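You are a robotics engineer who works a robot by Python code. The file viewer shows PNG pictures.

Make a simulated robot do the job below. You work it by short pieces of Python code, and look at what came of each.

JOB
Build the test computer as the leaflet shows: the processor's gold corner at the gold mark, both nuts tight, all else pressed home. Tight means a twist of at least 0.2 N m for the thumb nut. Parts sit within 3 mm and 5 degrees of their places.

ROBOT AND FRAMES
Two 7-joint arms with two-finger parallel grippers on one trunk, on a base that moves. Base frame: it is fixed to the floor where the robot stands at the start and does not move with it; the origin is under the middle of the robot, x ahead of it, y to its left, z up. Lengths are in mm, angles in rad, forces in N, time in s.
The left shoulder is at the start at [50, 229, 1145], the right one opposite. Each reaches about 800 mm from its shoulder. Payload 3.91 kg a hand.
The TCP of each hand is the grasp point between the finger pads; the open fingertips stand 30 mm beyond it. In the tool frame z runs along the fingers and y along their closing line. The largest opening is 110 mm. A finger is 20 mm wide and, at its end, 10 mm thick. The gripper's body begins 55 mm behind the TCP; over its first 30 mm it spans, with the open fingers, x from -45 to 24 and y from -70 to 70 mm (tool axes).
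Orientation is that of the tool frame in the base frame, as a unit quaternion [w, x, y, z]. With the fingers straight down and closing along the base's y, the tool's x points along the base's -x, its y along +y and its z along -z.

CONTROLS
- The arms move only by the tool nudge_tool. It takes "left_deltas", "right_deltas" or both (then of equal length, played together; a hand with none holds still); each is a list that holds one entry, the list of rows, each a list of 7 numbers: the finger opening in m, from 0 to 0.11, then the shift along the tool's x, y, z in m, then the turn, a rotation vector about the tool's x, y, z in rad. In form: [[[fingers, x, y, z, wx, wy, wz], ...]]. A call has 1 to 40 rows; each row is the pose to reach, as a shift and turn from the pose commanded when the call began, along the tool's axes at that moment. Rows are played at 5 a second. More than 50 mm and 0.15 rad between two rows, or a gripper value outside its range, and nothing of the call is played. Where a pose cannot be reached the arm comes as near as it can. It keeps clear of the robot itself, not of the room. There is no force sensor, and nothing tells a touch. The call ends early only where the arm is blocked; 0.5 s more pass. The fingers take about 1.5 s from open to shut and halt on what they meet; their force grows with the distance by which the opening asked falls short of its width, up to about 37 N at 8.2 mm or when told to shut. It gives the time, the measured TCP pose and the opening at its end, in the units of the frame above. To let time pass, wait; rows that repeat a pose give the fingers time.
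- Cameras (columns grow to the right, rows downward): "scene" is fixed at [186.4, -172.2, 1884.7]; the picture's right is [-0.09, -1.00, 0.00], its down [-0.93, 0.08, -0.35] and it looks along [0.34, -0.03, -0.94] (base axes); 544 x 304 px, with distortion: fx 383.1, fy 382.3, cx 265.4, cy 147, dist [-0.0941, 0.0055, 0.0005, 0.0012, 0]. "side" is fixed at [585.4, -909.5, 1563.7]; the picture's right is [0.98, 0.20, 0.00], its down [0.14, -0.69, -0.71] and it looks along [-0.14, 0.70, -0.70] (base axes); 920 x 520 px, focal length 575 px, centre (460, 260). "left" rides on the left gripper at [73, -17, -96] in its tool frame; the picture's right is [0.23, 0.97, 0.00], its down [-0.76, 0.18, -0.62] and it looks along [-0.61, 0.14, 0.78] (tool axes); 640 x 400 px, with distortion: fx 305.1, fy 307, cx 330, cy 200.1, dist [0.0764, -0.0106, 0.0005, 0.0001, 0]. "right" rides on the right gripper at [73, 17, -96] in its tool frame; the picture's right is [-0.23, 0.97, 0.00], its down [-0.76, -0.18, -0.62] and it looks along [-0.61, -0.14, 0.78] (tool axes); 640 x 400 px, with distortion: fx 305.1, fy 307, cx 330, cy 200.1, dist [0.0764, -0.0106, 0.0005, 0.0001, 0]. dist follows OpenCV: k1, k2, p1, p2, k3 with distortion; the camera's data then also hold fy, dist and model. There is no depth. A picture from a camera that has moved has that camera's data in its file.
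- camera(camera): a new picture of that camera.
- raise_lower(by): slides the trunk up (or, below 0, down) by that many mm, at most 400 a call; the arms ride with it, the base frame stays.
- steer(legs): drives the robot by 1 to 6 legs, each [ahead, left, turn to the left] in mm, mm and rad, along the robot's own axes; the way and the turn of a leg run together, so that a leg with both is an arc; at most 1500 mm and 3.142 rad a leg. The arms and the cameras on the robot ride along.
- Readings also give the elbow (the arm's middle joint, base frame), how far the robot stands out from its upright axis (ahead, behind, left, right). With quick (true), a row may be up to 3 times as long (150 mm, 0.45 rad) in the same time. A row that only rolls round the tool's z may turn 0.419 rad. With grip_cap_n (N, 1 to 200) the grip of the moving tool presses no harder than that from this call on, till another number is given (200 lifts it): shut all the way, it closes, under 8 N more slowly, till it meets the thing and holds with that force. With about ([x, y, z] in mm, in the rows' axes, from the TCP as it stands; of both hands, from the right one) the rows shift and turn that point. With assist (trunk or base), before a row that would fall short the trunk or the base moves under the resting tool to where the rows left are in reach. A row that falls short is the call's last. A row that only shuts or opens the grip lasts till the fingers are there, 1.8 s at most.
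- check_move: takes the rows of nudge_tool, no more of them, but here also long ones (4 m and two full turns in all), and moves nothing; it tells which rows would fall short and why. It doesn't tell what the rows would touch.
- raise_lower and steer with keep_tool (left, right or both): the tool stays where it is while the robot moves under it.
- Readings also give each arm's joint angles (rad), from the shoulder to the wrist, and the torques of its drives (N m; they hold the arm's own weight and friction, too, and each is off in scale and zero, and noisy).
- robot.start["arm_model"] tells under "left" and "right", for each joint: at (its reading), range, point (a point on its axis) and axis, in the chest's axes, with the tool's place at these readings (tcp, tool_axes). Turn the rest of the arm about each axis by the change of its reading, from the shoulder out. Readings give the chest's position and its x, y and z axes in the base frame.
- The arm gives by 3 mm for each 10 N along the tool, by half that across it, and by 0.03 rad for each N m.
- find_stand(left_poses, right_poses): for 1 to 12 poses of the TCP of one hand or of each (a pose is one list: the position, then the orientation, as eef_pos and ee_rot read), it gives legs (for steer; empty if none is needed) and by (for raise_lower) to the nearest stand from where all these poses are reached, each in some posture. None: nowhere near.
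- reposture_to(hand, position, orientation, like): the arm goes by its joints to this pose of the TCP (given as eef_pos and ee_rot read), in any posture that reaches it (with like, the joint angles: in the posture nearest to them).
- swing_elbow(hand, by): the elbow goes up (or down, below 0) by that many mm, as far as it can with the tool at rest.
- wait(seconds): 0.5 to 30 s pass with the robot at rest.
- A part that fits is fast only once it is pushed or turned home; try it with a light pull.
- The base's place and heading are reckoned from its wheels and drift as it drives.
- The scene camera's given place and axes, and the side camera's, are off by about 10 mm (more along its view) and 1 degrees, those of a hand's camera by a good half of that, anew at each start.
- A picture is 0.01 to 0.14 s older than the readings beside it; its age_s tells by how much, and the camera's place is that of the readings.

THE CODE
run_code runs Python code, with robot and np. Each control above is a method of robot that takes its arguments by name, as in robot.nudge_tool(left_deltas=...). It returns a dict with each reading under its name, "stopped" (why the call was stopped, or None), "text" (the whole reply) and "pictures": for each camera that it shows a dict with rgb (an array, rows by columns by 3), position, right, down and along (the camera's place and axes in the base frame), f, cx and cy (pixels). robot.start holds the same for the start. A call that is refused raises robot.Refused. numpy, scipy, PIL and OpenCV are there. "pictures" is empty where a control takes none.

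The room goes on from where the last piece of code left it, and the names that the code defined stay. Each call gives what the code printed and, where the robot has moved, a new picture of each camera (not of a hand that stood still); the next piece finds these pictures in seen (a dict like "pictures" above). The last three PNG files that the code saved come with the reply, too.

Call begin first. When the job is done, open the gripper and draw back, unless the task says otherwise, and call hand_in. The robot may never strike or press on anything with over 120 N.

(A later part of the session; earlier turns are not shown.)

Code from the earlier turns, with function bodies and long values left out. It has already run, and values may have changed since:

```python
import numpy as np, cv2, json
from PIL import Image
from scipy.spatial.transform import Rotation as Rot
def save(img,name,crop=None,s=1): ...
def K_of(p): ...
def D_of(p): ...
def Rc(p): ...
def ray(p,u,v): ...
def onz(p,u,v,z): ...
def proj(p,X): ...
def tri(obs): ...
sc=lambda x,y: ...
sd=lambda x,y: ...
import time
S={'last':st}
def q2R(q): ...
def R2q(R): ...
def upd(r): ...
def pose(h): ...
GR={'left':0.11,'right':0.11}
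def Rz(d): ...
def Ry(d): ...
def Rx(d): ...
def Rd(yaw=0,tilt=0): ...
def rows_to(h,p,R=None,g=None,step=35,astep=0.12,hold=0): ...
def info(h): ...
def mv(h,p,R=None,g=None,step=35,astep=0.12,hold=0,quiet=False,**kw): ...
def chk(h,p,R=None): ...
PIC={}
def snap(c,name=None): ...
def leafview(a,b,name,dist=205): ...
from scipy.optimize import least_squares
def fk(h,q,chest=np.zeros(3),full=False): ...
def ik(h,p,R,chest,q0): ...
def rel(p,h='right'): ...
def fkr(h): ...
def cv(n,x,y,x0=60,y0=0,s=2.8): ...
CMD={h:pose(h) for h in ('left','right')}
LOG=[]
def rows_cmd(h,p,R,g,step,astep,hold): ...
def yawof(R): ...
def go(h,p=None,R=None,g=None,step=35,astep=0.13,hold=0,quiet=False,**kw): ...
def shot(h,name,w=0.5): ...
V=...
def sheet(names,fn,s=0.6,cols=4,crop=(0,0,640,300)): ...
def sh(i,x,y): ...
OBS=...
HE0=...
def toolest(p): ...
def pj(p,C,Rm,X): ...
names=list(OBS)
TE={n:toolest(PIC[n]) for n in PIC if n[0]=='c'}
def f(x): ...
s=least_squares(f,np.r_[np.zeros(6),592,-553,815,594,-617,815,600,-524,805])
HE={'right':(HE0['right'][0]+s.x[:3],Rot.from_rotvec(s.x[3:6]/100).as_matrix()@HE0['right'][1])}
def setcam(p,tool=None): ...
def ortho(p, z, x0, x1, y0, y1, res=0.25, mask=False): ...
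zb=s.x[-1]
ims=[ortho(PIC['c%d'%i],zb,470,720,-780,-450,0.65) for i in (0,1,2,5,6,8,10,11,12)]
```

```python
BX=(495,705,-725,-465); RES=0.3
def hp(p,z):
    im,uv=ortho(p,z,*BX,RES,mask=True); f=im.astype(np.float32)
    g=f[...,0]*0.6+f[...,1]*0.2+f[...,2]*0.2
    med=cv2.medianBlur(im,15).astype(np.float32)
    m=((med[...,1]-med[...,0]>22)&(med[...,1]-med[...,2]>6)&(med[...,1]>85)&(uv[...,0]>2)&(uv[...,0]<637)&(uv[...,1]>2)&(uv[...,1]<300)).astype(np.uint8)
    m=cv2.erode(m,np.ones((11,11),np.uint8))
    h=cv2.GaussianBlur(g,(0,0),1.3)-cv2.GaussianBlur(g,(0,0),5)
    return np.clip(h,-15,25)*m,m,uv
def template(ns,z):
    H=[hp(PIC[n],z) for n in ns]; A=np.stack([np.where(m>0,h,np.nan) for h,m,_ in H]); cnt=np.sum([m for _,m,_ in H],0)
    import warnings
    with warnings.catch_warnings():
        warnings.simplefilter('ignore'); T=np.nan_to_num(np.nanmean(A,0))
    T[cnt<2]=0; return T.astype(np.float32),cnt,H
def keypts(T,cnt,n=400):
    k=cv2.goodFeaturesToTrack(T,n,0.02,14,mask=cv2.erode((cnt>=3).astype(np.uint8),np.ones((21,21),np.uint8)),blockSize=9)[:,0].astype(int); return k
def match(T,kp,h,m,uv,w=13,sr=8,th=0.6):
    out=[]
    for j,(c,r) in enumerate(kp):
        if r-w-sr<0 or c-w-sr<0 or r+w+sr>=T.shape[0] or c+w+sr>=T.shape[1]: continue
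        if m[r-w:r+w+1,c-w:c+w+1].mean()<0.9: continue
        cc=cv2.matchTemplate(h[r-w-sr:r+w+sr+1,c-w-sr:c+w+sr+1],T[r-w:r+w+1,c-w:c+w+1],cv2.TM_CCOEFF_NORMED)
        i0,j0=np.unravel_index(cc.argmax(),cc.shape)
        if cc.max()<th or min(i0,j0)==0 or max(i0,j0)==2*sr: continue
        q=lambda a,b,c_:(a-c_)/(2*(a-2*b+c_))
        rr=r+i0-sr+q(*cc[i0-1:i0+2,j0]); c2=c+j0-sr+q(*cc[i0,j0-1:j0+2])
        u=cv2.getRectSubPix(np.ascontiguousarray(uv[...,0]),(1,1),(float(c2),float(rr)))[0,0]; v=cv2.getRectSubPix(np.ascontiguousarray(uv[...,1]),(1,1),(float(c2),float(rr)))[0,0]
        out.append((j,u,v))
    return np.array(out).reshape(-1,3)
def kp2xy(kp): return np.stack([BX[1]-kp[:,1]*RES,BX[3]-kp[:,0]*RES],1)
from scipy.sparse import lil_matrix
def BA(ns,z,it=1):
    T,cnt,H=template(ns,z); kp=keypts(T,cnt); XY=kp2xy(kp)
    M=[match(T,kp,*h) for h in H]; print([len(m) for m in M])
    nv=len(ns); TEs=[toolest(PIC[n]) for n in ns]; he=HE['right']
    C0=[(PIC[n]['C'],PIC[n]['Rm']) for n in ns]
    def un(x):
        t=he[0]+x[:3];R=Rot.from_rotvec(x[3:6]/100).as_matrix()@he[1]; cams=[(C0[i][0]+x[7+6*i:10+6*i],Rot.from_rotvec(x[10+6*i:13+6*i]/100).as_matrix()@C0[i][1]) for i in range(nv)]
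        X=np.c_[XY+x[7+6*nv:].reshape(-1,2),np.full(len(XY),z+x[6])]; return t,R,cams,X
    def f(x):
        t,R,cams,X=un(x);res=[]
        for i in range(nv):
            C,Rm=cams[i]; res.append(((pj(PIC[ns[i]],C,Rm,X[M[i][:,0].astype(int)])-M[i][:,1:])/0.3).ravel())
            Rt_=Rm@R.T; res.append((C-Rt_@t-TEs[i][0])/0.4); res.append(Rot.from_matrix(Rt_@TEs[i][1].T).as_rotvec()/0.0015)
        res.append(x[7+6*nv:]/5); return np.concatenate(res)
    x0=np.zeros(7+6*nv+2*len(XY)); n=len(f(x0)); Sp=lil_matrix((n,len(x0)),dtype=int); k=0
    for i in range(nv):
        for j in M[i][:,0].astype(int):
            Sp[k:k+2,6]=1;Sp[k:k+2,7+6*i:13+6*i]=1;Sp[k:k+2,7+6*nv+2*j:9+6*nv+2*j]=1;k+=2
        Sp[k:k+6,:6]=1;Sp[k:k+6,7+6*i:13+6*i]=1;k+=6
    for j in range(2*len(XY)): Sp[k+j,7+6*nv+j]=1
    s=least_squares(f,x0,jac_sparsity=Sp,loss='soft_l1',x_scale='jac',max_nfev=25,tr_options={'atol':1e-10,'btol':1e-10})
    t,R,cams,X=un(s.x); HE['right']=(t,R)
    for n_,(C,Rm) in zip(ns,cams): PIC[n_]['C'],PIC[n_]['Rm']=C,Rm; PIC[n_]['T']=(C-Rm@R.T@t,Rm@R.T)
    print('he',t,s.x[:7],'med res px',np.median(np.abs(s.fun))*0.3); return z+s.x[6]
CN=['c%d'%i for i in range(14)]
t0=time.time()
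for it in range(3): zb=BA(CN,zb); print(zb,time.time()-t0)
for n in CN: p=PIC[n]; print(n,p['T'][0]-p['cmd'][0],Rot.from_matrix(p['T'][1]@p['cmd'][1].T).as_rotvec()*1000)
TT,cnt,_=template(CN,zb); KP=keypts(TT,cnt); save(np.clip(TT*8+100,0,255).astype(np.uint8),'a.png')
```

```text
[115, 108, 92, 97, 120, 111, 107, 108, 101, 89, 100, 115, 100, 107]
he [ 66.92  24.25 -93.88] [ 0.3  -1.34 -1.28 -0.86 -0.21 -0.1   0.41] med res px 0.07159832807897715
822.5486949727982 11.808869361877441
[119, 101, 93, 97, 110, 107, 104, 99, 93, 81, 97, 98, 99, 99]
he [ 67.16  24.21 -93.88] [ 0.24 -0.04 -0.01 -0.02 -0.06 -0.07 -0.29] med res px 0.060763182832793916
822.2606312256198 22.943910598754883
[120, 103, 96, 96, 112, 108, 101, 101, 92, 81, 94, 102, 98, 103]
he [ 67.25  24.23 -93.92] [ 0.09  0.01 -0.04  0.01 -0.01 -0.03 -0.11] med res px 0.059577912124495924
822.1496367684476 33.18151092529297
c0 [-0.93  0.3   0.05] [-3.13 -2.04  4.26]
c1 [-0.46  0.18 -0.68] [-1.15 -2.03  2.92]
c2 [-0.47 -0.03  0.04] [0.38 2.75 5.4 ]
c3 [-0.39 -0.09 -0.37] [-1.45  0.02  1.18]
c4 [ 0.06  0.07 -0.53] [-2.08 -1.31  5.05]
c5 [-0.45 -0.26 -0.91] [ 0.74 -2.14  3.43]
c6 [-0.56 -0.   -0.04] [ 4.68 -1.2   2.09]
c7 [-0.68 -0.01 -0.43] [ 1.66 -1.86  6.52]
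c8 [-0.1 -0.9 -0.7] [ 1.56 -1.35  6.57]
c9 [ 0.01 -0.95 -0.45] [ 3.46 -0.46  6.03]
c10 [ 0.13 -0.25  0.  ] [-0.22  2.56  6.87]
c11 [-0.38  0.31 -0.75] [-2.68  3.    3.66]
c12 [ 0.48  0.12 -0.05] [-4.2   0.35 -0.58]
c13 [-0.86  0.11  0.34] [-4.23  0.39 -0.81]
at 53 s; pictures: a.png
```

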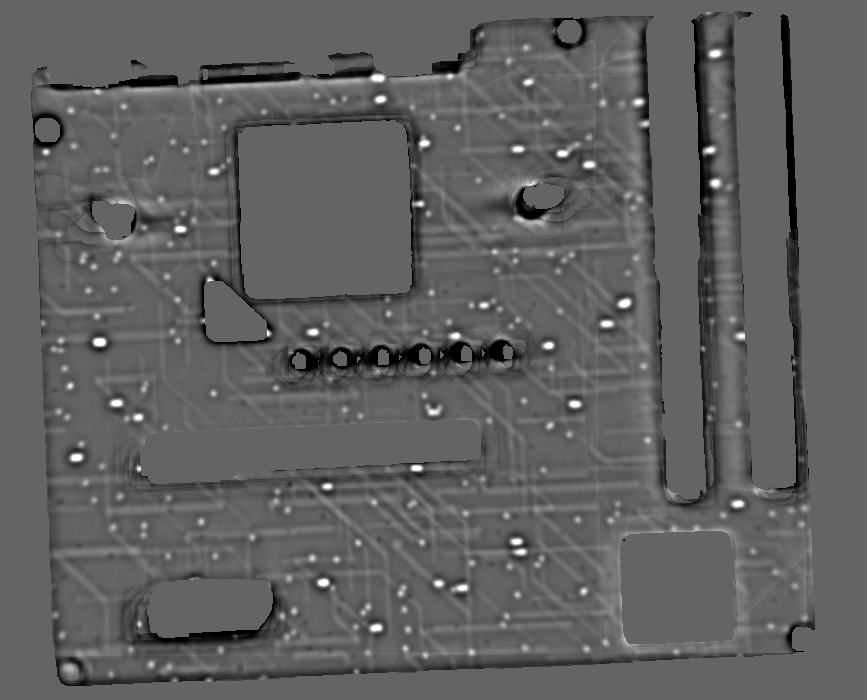

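```python
KXY=np.c_[kp2xy(KP),np.full(len(KP),zb)]
def loc(n,verbose=True,srs=(10,5),init=True):
    p=PIC[n]
    if init: setcam(p)
    t,R=HE[p['hand']]; a0,b0=toolest(p)
    for sr in srs:
        M=match(TT,KP,*hp(p,zb),sr=sr,th=0.65)
        if len(M)<6: print(n,'few matches',len(M)); return False
        X=KXY[M[:,0].astype(int)]
        def f(x):
            a=a0+x[:3];b=Rot.from_rotvec(x[3:]/1000).as_matrix()@b0
            return np.r_[((pj(p,a+b@t,b@R,X)-M[:,1:])/0.2).ravel(),x[:3]/1.0,x[3:]/3]
        s=least_squares(f,np.zeros(6),loss='soft_l1'); s=least_squares(f,s.x,loss='cauchy')
        setcam(p,(a0+s.x[:3],Rot.from_rotvec(s.x[3:]/1000).as_matrix()@b0))
    if verbose: print(n,'n',len(M),'res %.2f'%(np.median(np.abs(s.fun))*0.2),'tcp',p['T'][0],'-cmd',p['T'][0]-p['cmd'][0],'rot',(Rot.from_matrix(p['T'][1]@p['cmd'][1].T).as_rotvec()*1000).round(1))
    return True
V=[('d0',[620,-690,900],-180,-12),('d1',[560,-730,915],-180,-12),('d2',[600,-700,910],-90,-12),('d3',[545,-700,915],-90,-15),('d4',[540,-540,885],-90,-10),('d5',[530,-540,885],-180,-12),('d6',[640,-550,890],-180,-12),('d7',[640,-700,905],-270,-12)]
for n,p,y,t in V:
    if n=='d0': go('right',[600,-640,940],Rd(-100,0),quiet=True)
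    go('right',p,Rd(y,t),quiet=True); shot('right',n); loc(n)
sheet([v[0] for v in V],'a.png',0.8,3)
```

```text
d0 n 85 res 0.08 tcp [ 620.44 -690.38  899.88] -cmd [ 0.44 -0.38 -0.12] rot [ 0.4 -5.3  7.6]
d1 n 57 res 0.08 tcp [ 560.57 -729.78  915.04] -cmd [0.57 0.22 0.04] rot [ 1.6 -4.6  8.4]
d2 n 23 res 0.08 tcp [ 599.99 -699.81  909.72] -cmd [-0.01  0.19 -0.28] rot [ 3.3 -1.7  4.3]
d3 n 21 res 0.06 tcp [ 545.19 -700.05  915.01] -cmd [ 0.19 -0.05  0.01] rot [ 1.5 -2.1  4.1]
d4 n 73 res 0.09 tcp [ 540.24 -539.63  885.63] -cmd [0.24 0.37 0.63] rot [6.2 4.2 1.8]
d5 n 59 res 0.11 tcp [ 530.12 -540.66  885.07] -cmd [ 0.12 -0.66  0.07] rot [ 1.6 -3.8  1.7]
d6 n 63 res 0.09 tcp [ 639.75 -549.56  889.88] -cmd [-0.25  0.44 -0.12] rot [ 2.2 -0.9  3.3]
d7 n 33 res 0.08 tcp [ 639.82 -699.8   905.25] -cmd [-0.18  0.2   0.25] rot [-0.8 -1.9  4.7]
at 76 s; pictures: scene, right, side, a.png
```

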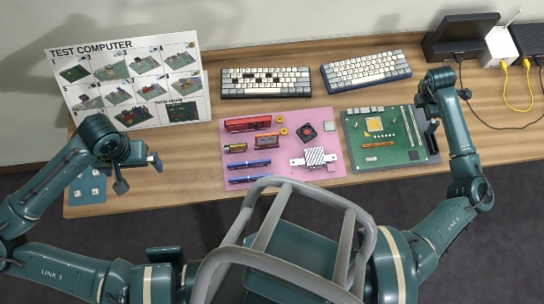

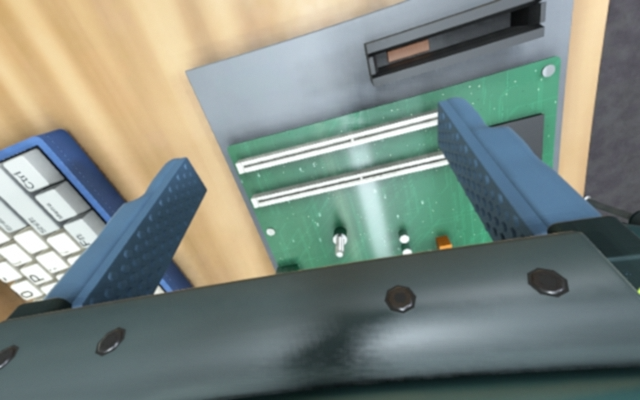

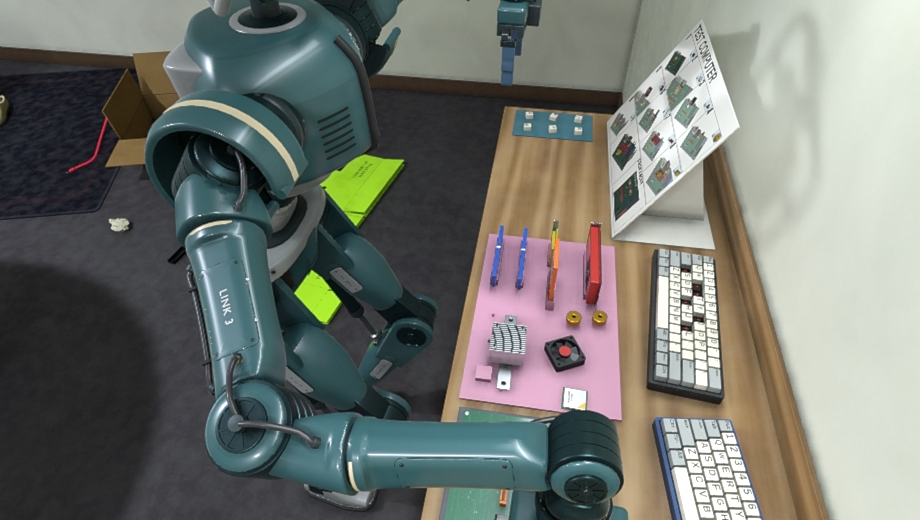

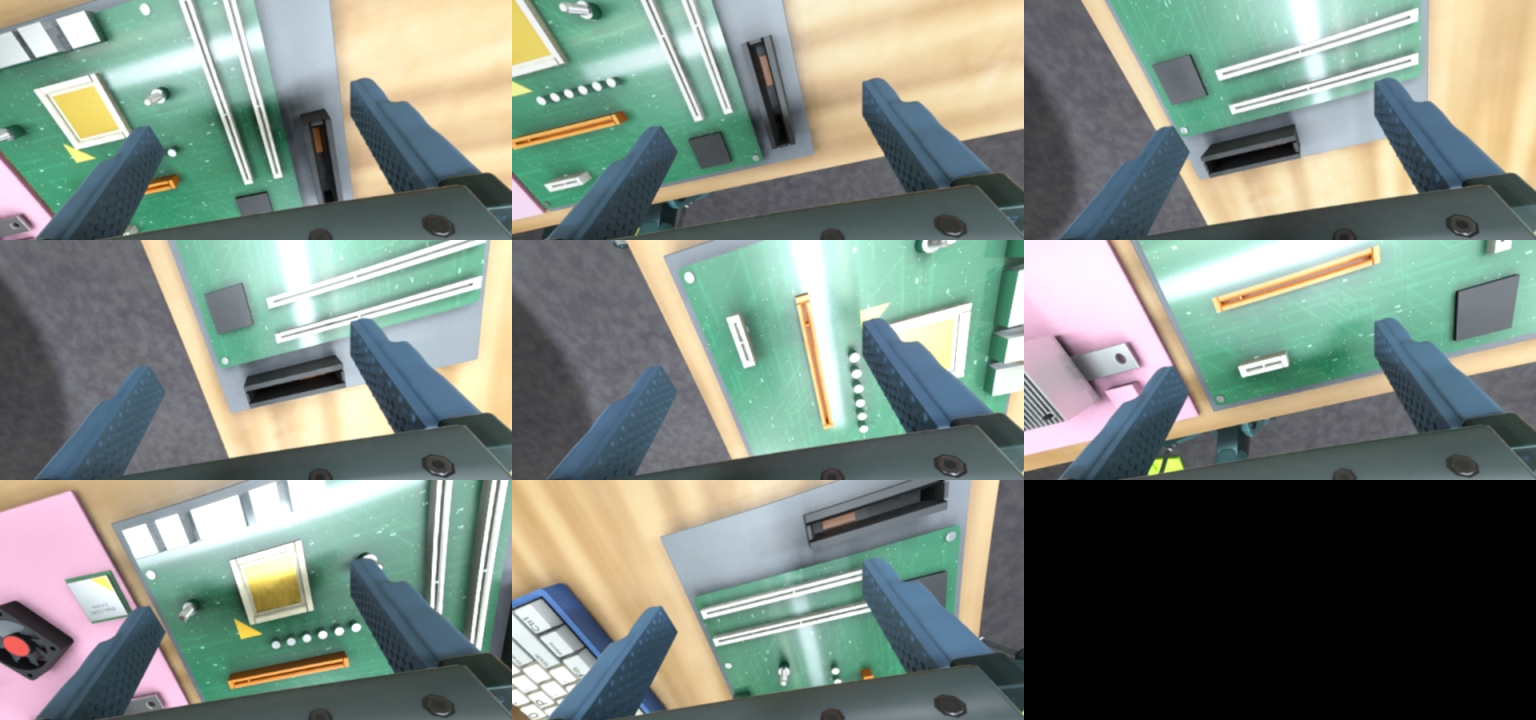

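```python
def rayc(p,u,v):
    x=cv2.undistortPointsIter(np.array([[[u,v]]],float),K_of(p),D_of(p),None,None,(cv2.TERM_CRITERIA_COUNT|cv2.TERM_CRITERIA_EPS,50,1e-9))[0,0]
    d=p['Rm']@np.array([x[0],x[1],1.]); return p['C'],d/np.linalg.norm(d)
def trir(rs):
    A=np.zeros((3,3));b=np.zeros(3)
    for o,d in rs: M=np.eye(3)-np.outer(d,d);A+=M;b+=M@o
    X=np.linalg.solve(A,b); return X,[round(float(np.linalg.norm(np.cross(X-o,d))),2) for o,d in rs]
def rect(p,c,er,eu,w,h,res):
    a=(np.arange(int(w/res))-(int(w/res)-1)/2)*res; b=-(np.arange(int(h/res))-(int(h/res)-1)/2)*res
    A,B=np.meshgrid(a,b); X=np.array(c,float)+A.reshape(-1,1)*er+B.reshape(-1,1)*eu
    uv=pj(p,p['C'],p['Rm'],X).reshape(*A.shape,2).astype(np.float32)
    Y=(X-p['C'])@p['Rm']; uv[((Y[:,2]<1)|(np.hypot(Y[:,0],Y[:,1])>1.5*Y[:,2])).reshape(A.shape)]=-10
    return cv2.remap(p['rgb'],uv[...,0],uv[...,1],cv2.INTER_CUBIC)
MON={}
def draw(im,p,c,er,eu,res,segs,col=(255,0,0)):
    n=np.cross(er,eu);H,W=im.shape[:2]
    for sg in segs:
        pts=[]
        for X in sg:
            d=np.array(X,float)-p['C'];Y=p['C']+d*((np.array(c)-p['C'])@n)/(d@n)-c
            pts.append([Y@er/res+(W-1)/2,-(Y@eu)/res+(H-1)/2])
        cv2.polylines(im,[np.round(np.array(pts)*16).astype(np.int32)],False,col,1,cv2.LINE_AA,4)
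def mon(fn,ns,c,w,h,res,yaw=0,cols=3,axes=None,gam=1,segs=(),tick=5,cs=None):
    er,eu=(Rz(yaw)@[0,-1,0],Rz(yaw)@[1,0,0]) if axes is None else [np.array(a,float) for a in axes]
    ims=[];cs=[np.array(c,float)]*len(ns) if cs is None else [np.array(a,float) for a in cs]
    for n,c in zip(ns,cs):
        im=rect(PIC[n],c,er,eu,w,h,res)
        if gam!=1: im=(255*(im/255.)**gam).astype(np.uint8)
        H,W=im.shape[:2]
        draw(im,PIC[n],c,er,eu,res,segs)
        for k in range(-40,41):
            x=int(round((W-1)/2+k*tick/res));y=int(round((H-1)/2+k*tick/res));L=14 if k==0 else (8 if k%2==0 else 4)
            if 0<=x<W: im[:L,x]=(255,0,255);im[-L:,x]=(255,0,255)
            if 0<=y<H: im[y,:L]=(255,0,255);im[y,-L:]=(255,0,255)
        cv2.putText(im,n,(12,24),0,0.5,(255,0,255),1); ims.append(im)
    while len(ims)%cols: ims.append(np.zeros_like(ims[0]))
    Image.fromarray(np.vstack([np.hstack(ims[i:i+cols]) for i in range(0,len(ims),cols)])).save(fn)
    MON[fn[0]]=(ns,cs,er,eu,res,W,H,cols)
def pk(m,x,y):
    ns,cs,er,eu,res,W,H,cols=MON[m]; i=int(x//W)+cols*int(y//H)
    return ns[i],cs[i]+(x%W-(W-1)/2)*res*er-(y%H-(H-1)/2)*res*eu
def trm(m,*xy):
    rs=[]
    for x,y in xy:
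        n,X=pk(m,x,y);o=PIC[n]['C'];rs.append((o,(X-o)/np.linalg.norm(X-o)))
    return trir(rs)
BY=2.65
mon('a.png',['d6','c1','c2','c5','c12','c11'],[641.5,-561.5,827],70,70,0.14,BY,gam=2.5)
mon('b.png',['c0','c1','c2','c5','d6','c3'],[638,-497,845],40,40,0.1,BY,gam=1.5)
mon('c.png',['c0','c2','c5','c8','c12','d0'],[644,-625,845],40,40,0.1,BY,gam=1.5)
```

```text
at 76 s; pictures: a.png, b.png, c.png
```

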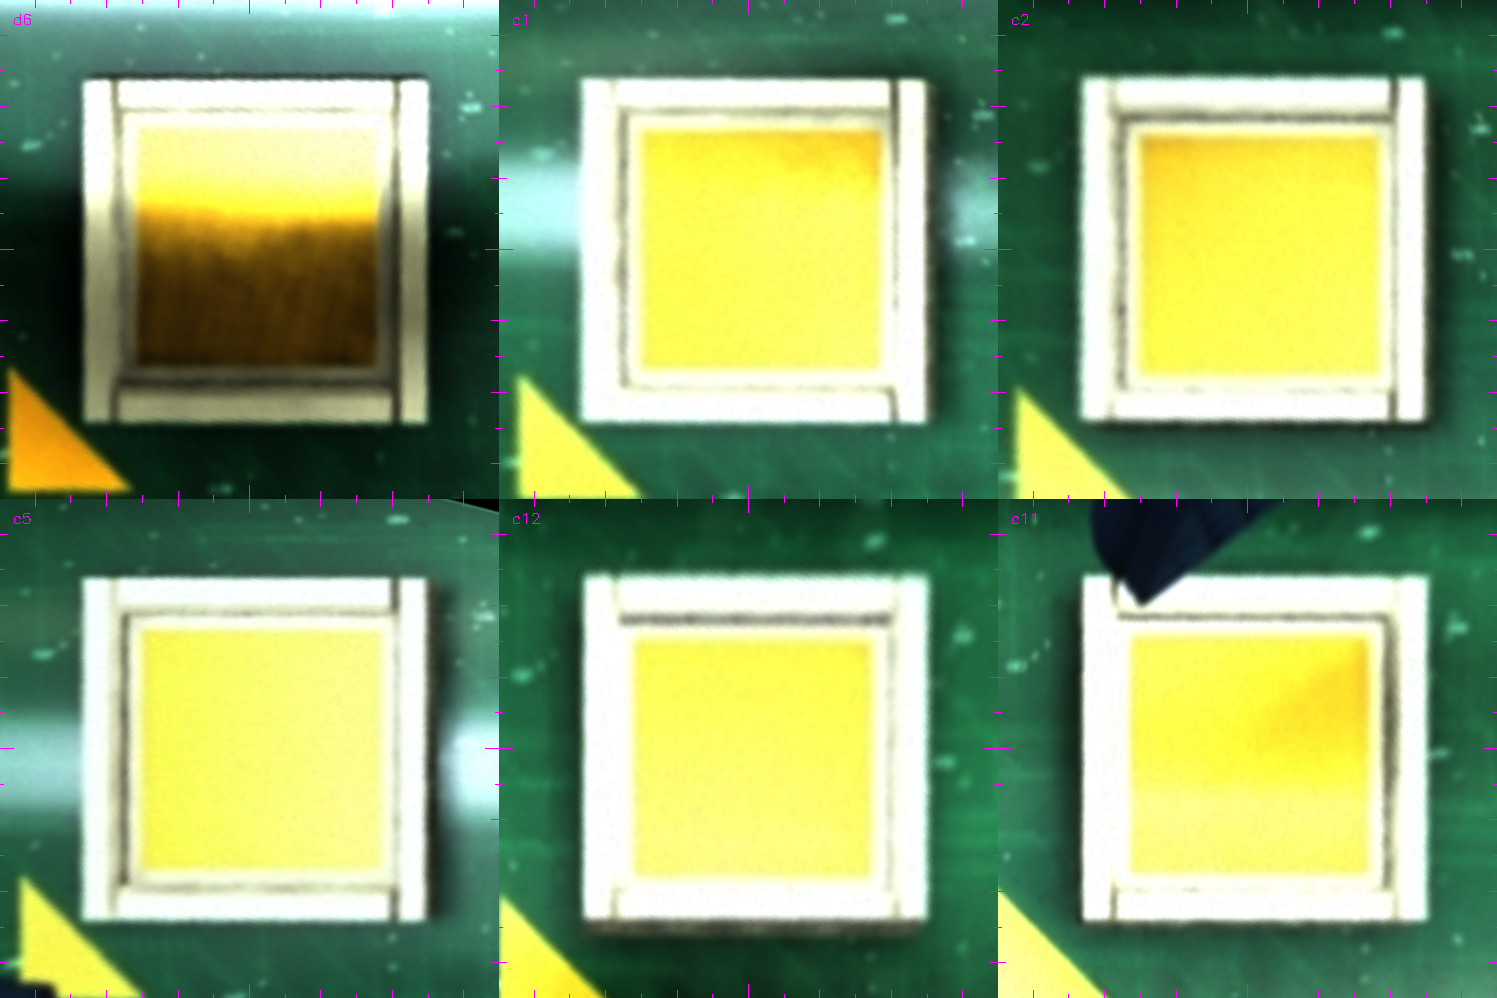

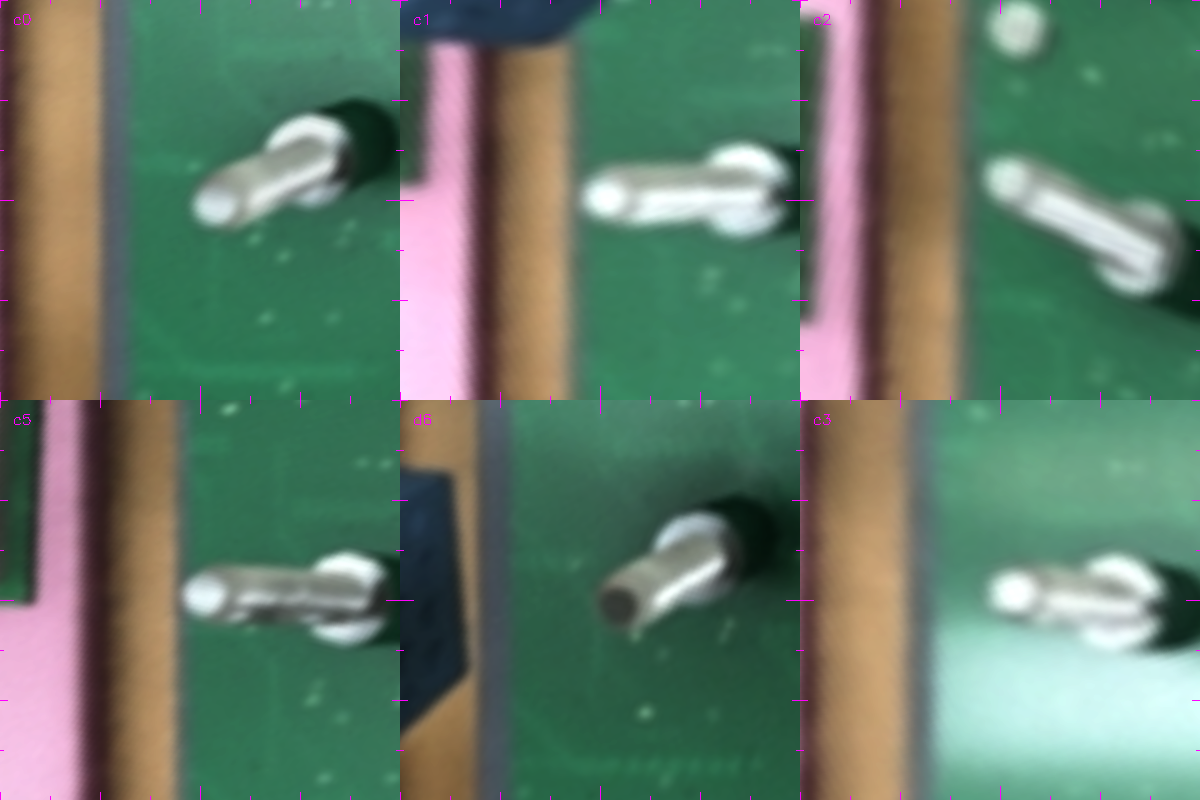

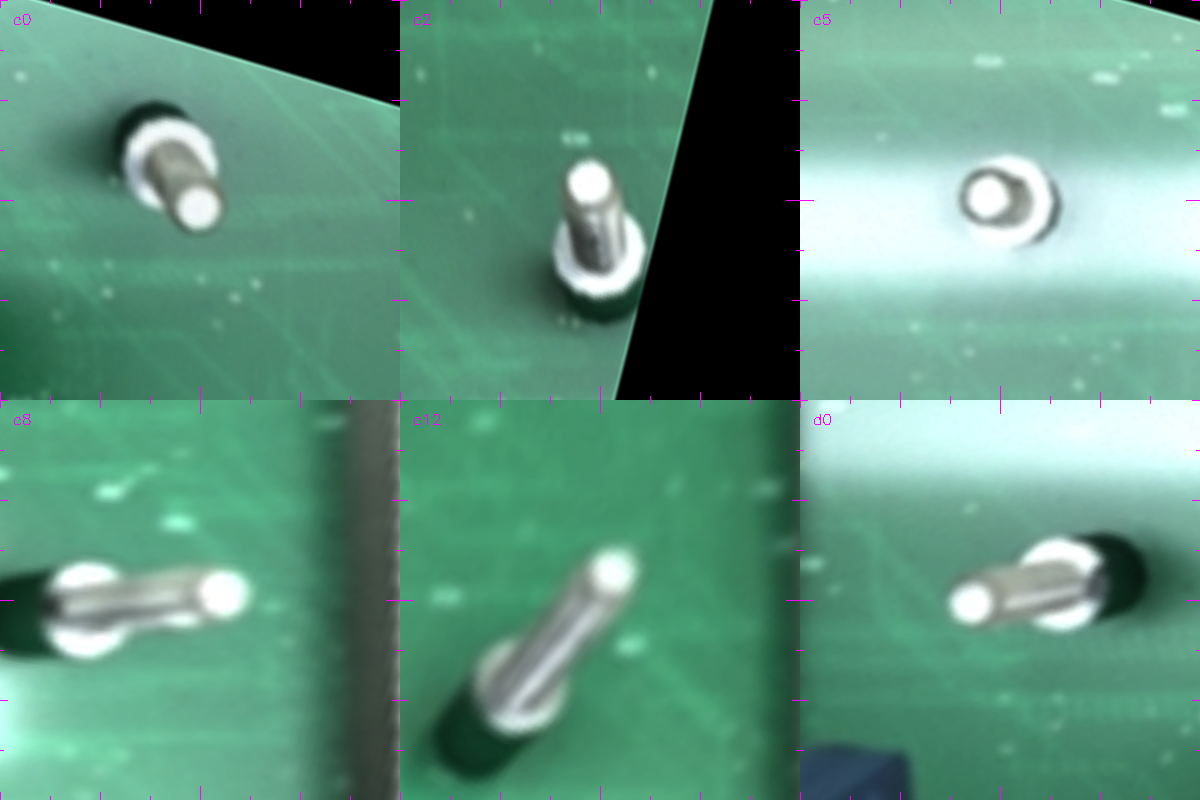

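```python
print('sock rim',trm('a',(256,250),(754,250),(1254,249),(255,748),(756,747),(1255,748)))
print('gold',trm('a',(257,247),(761,249),(1260,255),(262,750),(752,759),(1249,754)))
print('s1 tip',trm('b',(216,206),(606,199),(1008,181),(205,597),(619,606),(1013,593)))
print('s1 col',trm('b',(311,160),(741,190),(1136,249),(347,598),(695,558),(1117,601)))
print('s2 tip',trm('c',(198,207),(589,183),(987,197),(224,593),(612,571),(970,604)))
print('s2 col',trm('c',(170,163),(599,250),(1009,201),(88,610),(520,687),(1060,584)))
SO=np.array([641.5,-562.3,0]); BU=Rz(BY)@[1,0,0]; BV=Rz(BY)@[0,1,0]
def B(u,v,z): return SO+u*BU+v*BV+[0,0,z]
def toB(X): return np.array([(X-SO)@BU,(X-SO)@BV,X[2]])
mon('a.png',['d2','d7','d0','c6','d3'],B(-23,-116,829),150,40,0.1,BY+90,cols=1,gam=2)
mon('b.png',['d4','d5','c2','c10','d6'],B(-71,8,832),115,22,0.08,BY,cols=1,gam=1)
mon('c.png',['d4','d5','c8','c10','c1','d6'],B(-119,40,832),50,25,0.08,BY,cols=2,gam=2)
```

```text
sock rim (array([ 641.47, -562.53,  827.32]), [0.03, 0.07, 0.08, 0.08, 0.04, 0.03])
gold (array([ 641.39, -562.44,  824.94]), [0.1, 0.1, 0.11, 0.08, 0.1, 0.07])
s1 tip (array([ 638.46, -500.7 ,  848.49]), [0.05, 0.14, 0.07, 0.15, 0.1, 0.13])
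s1 col (array([ 638.71, -500.32,  831.2 ]), [0.21, 0.13, 0.2, 0.09, 0.17, 0.25])
s2 tip (array([ 644.13, -624.16,  848.64]), [0.1, 0.07, 0.05, 0.14, 0.13, 0.19])
s2 col (array([ 644.11, -624.29,  831.63]), [0.14, 0.11, 0.18, 0.09, 0.23, 0.21])
at 76 s; pictures: a.png, b.png, c.png
```

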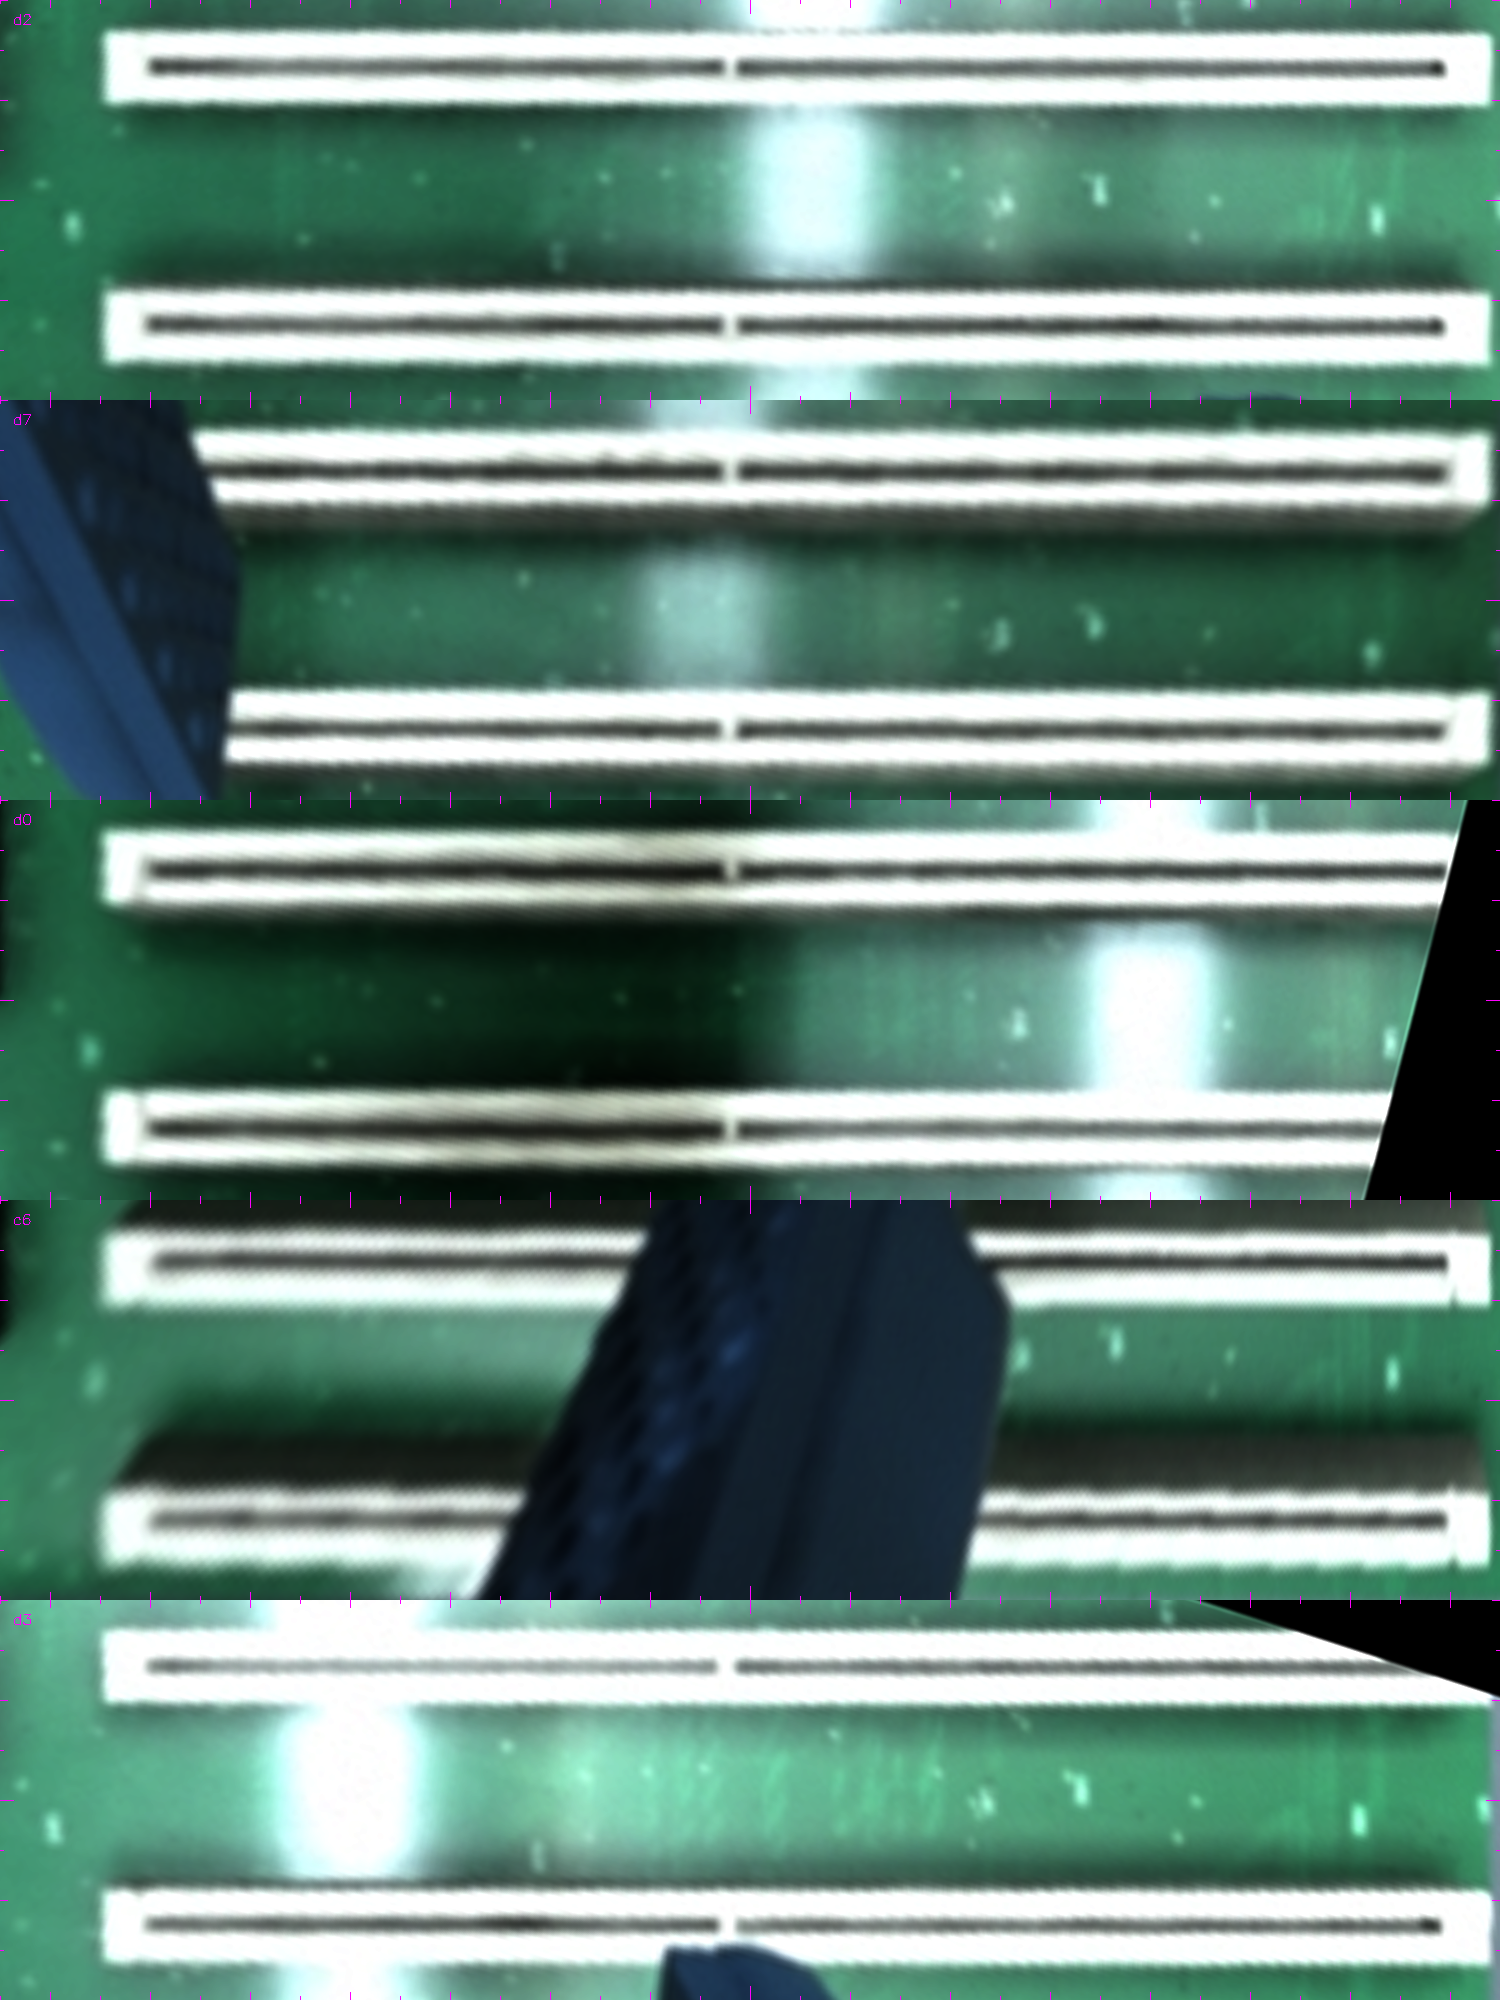

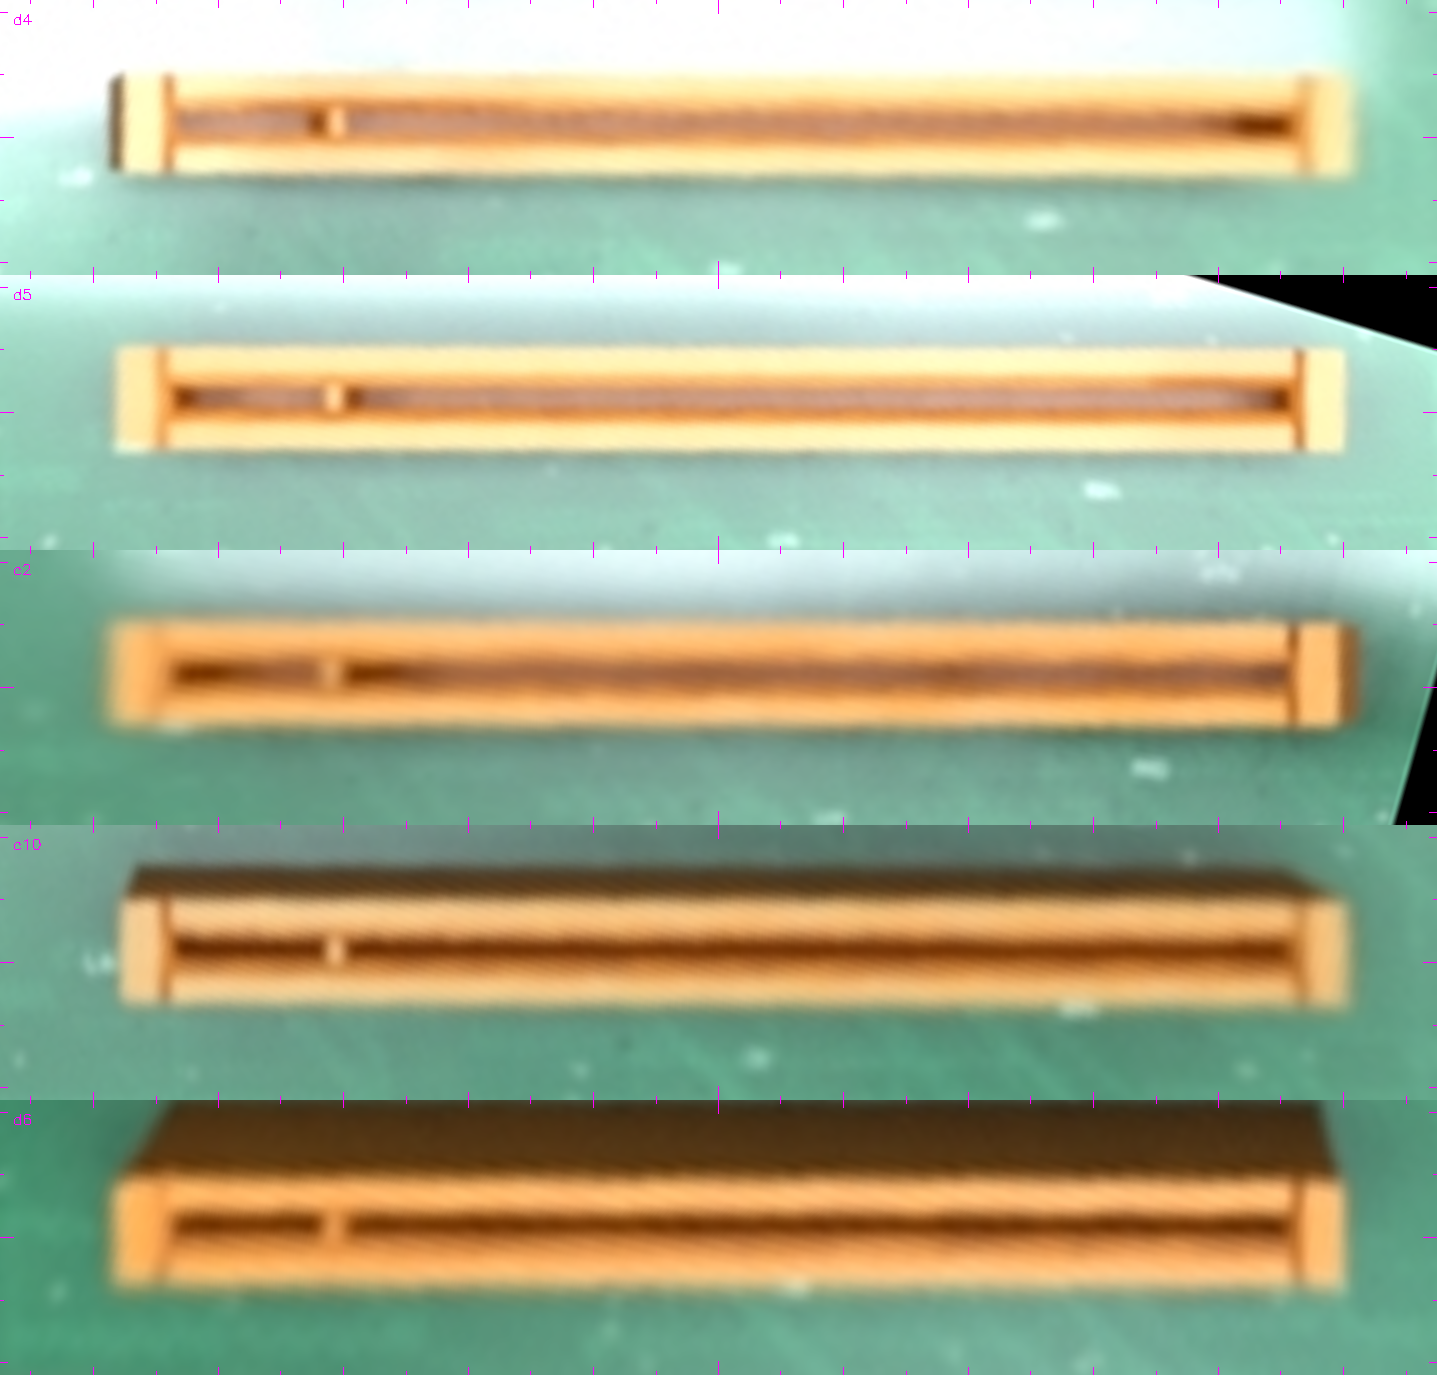

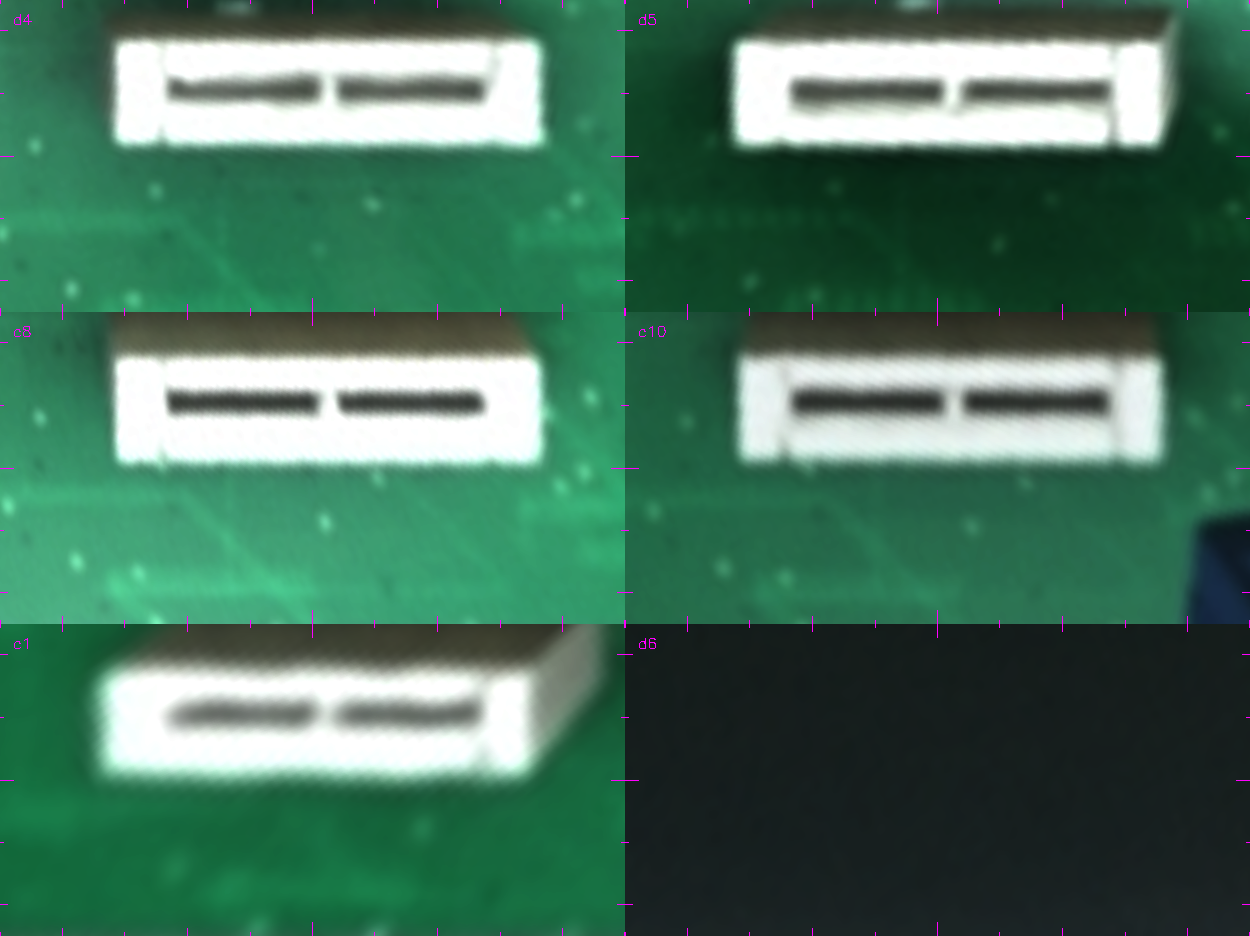

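```python
print('ram1',toB(trm('a',(798,68),(798,468),(798,868),(796,1270))[0]),'ram2',toB(trm('a',(798,327),(798,728),(798,1128),(796,1530))[0]))
X,e=trm('b',(737,124),(730,400),(725,675),(735,951),(728,1231));print('pcie',toB(X),e)
X,e=trm('c',(329,92),(948,94),(328,409),(951,408),(314,722));print('x1',toB(X),e)
mon('a.png',['d1','d7','d3','d2','d0'],B(-91,-168,845),110,36,0.09,BY+90,cols=1,gam=0.6)
go('right',[600,-560,980],Rd(-180,0),quiet=True)
V=[('m0',[640,-420,920],-180,-12),('m1',[540,-370,950],-180,-12),('m2',[620,-330,930],-180,-12),('m3',[620,-330,940],-90,-12),('m4',[540,-360,950],-90,-12),('m5',[640,-420,920],-90,-12)]
for n,p,y,t in V:
    go('right',p,Rd(y,t),quiet=True); shot('right',n); loc(n)
sheet([v[0] for v in V],'b.png',1.25,2)
```

```text
ram1 [ -18.18 -102.89  829.18] ram2 [ -18.18 -128.84  829.15]
pcie [-69.95   6.96 832.96] [0.07, 0.08, 0.1, 0.19, 0.15]
x1 [-113.61   38.91  833.22] [0.01, 0.13, 0.04, 0.06, 0.1]
m0 n 31 res 0.06 tcp [ 638.52 -420.48  919.5 ] -cmd [-1.48 -0.48 -0.5 ] rot [0.4 0.3 7.9]
m1 n 23 res 0.07 tcp [ 539.8  -371.47  949.9 ] -cmd [-0.2  -1.47 -0.1 ] rot [-0.3  1.4  7.6]
m2 n 23 res 0.07 tcp [ 619.28 -329.9   929.95] -cmd [-0.72  0.1  -0.05] rot [0.2 0.3 8. ]
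m3 few matches 0
m4 n 10 res 0.06 tcp [ 538.35 -360.8   949.29] -cmd [-1.65 -0.8  -0.71] rot [1.2 1.8 2.6]
m5 n 31 res 0.07 tcp [ 639.52 -420.52  919.88] -cmd [-0.48 -0.52 -0.12] rot [ 3.9 -0.1  2.3]
at 90 s; pictures: scene, right, side, a.png, b.png
```

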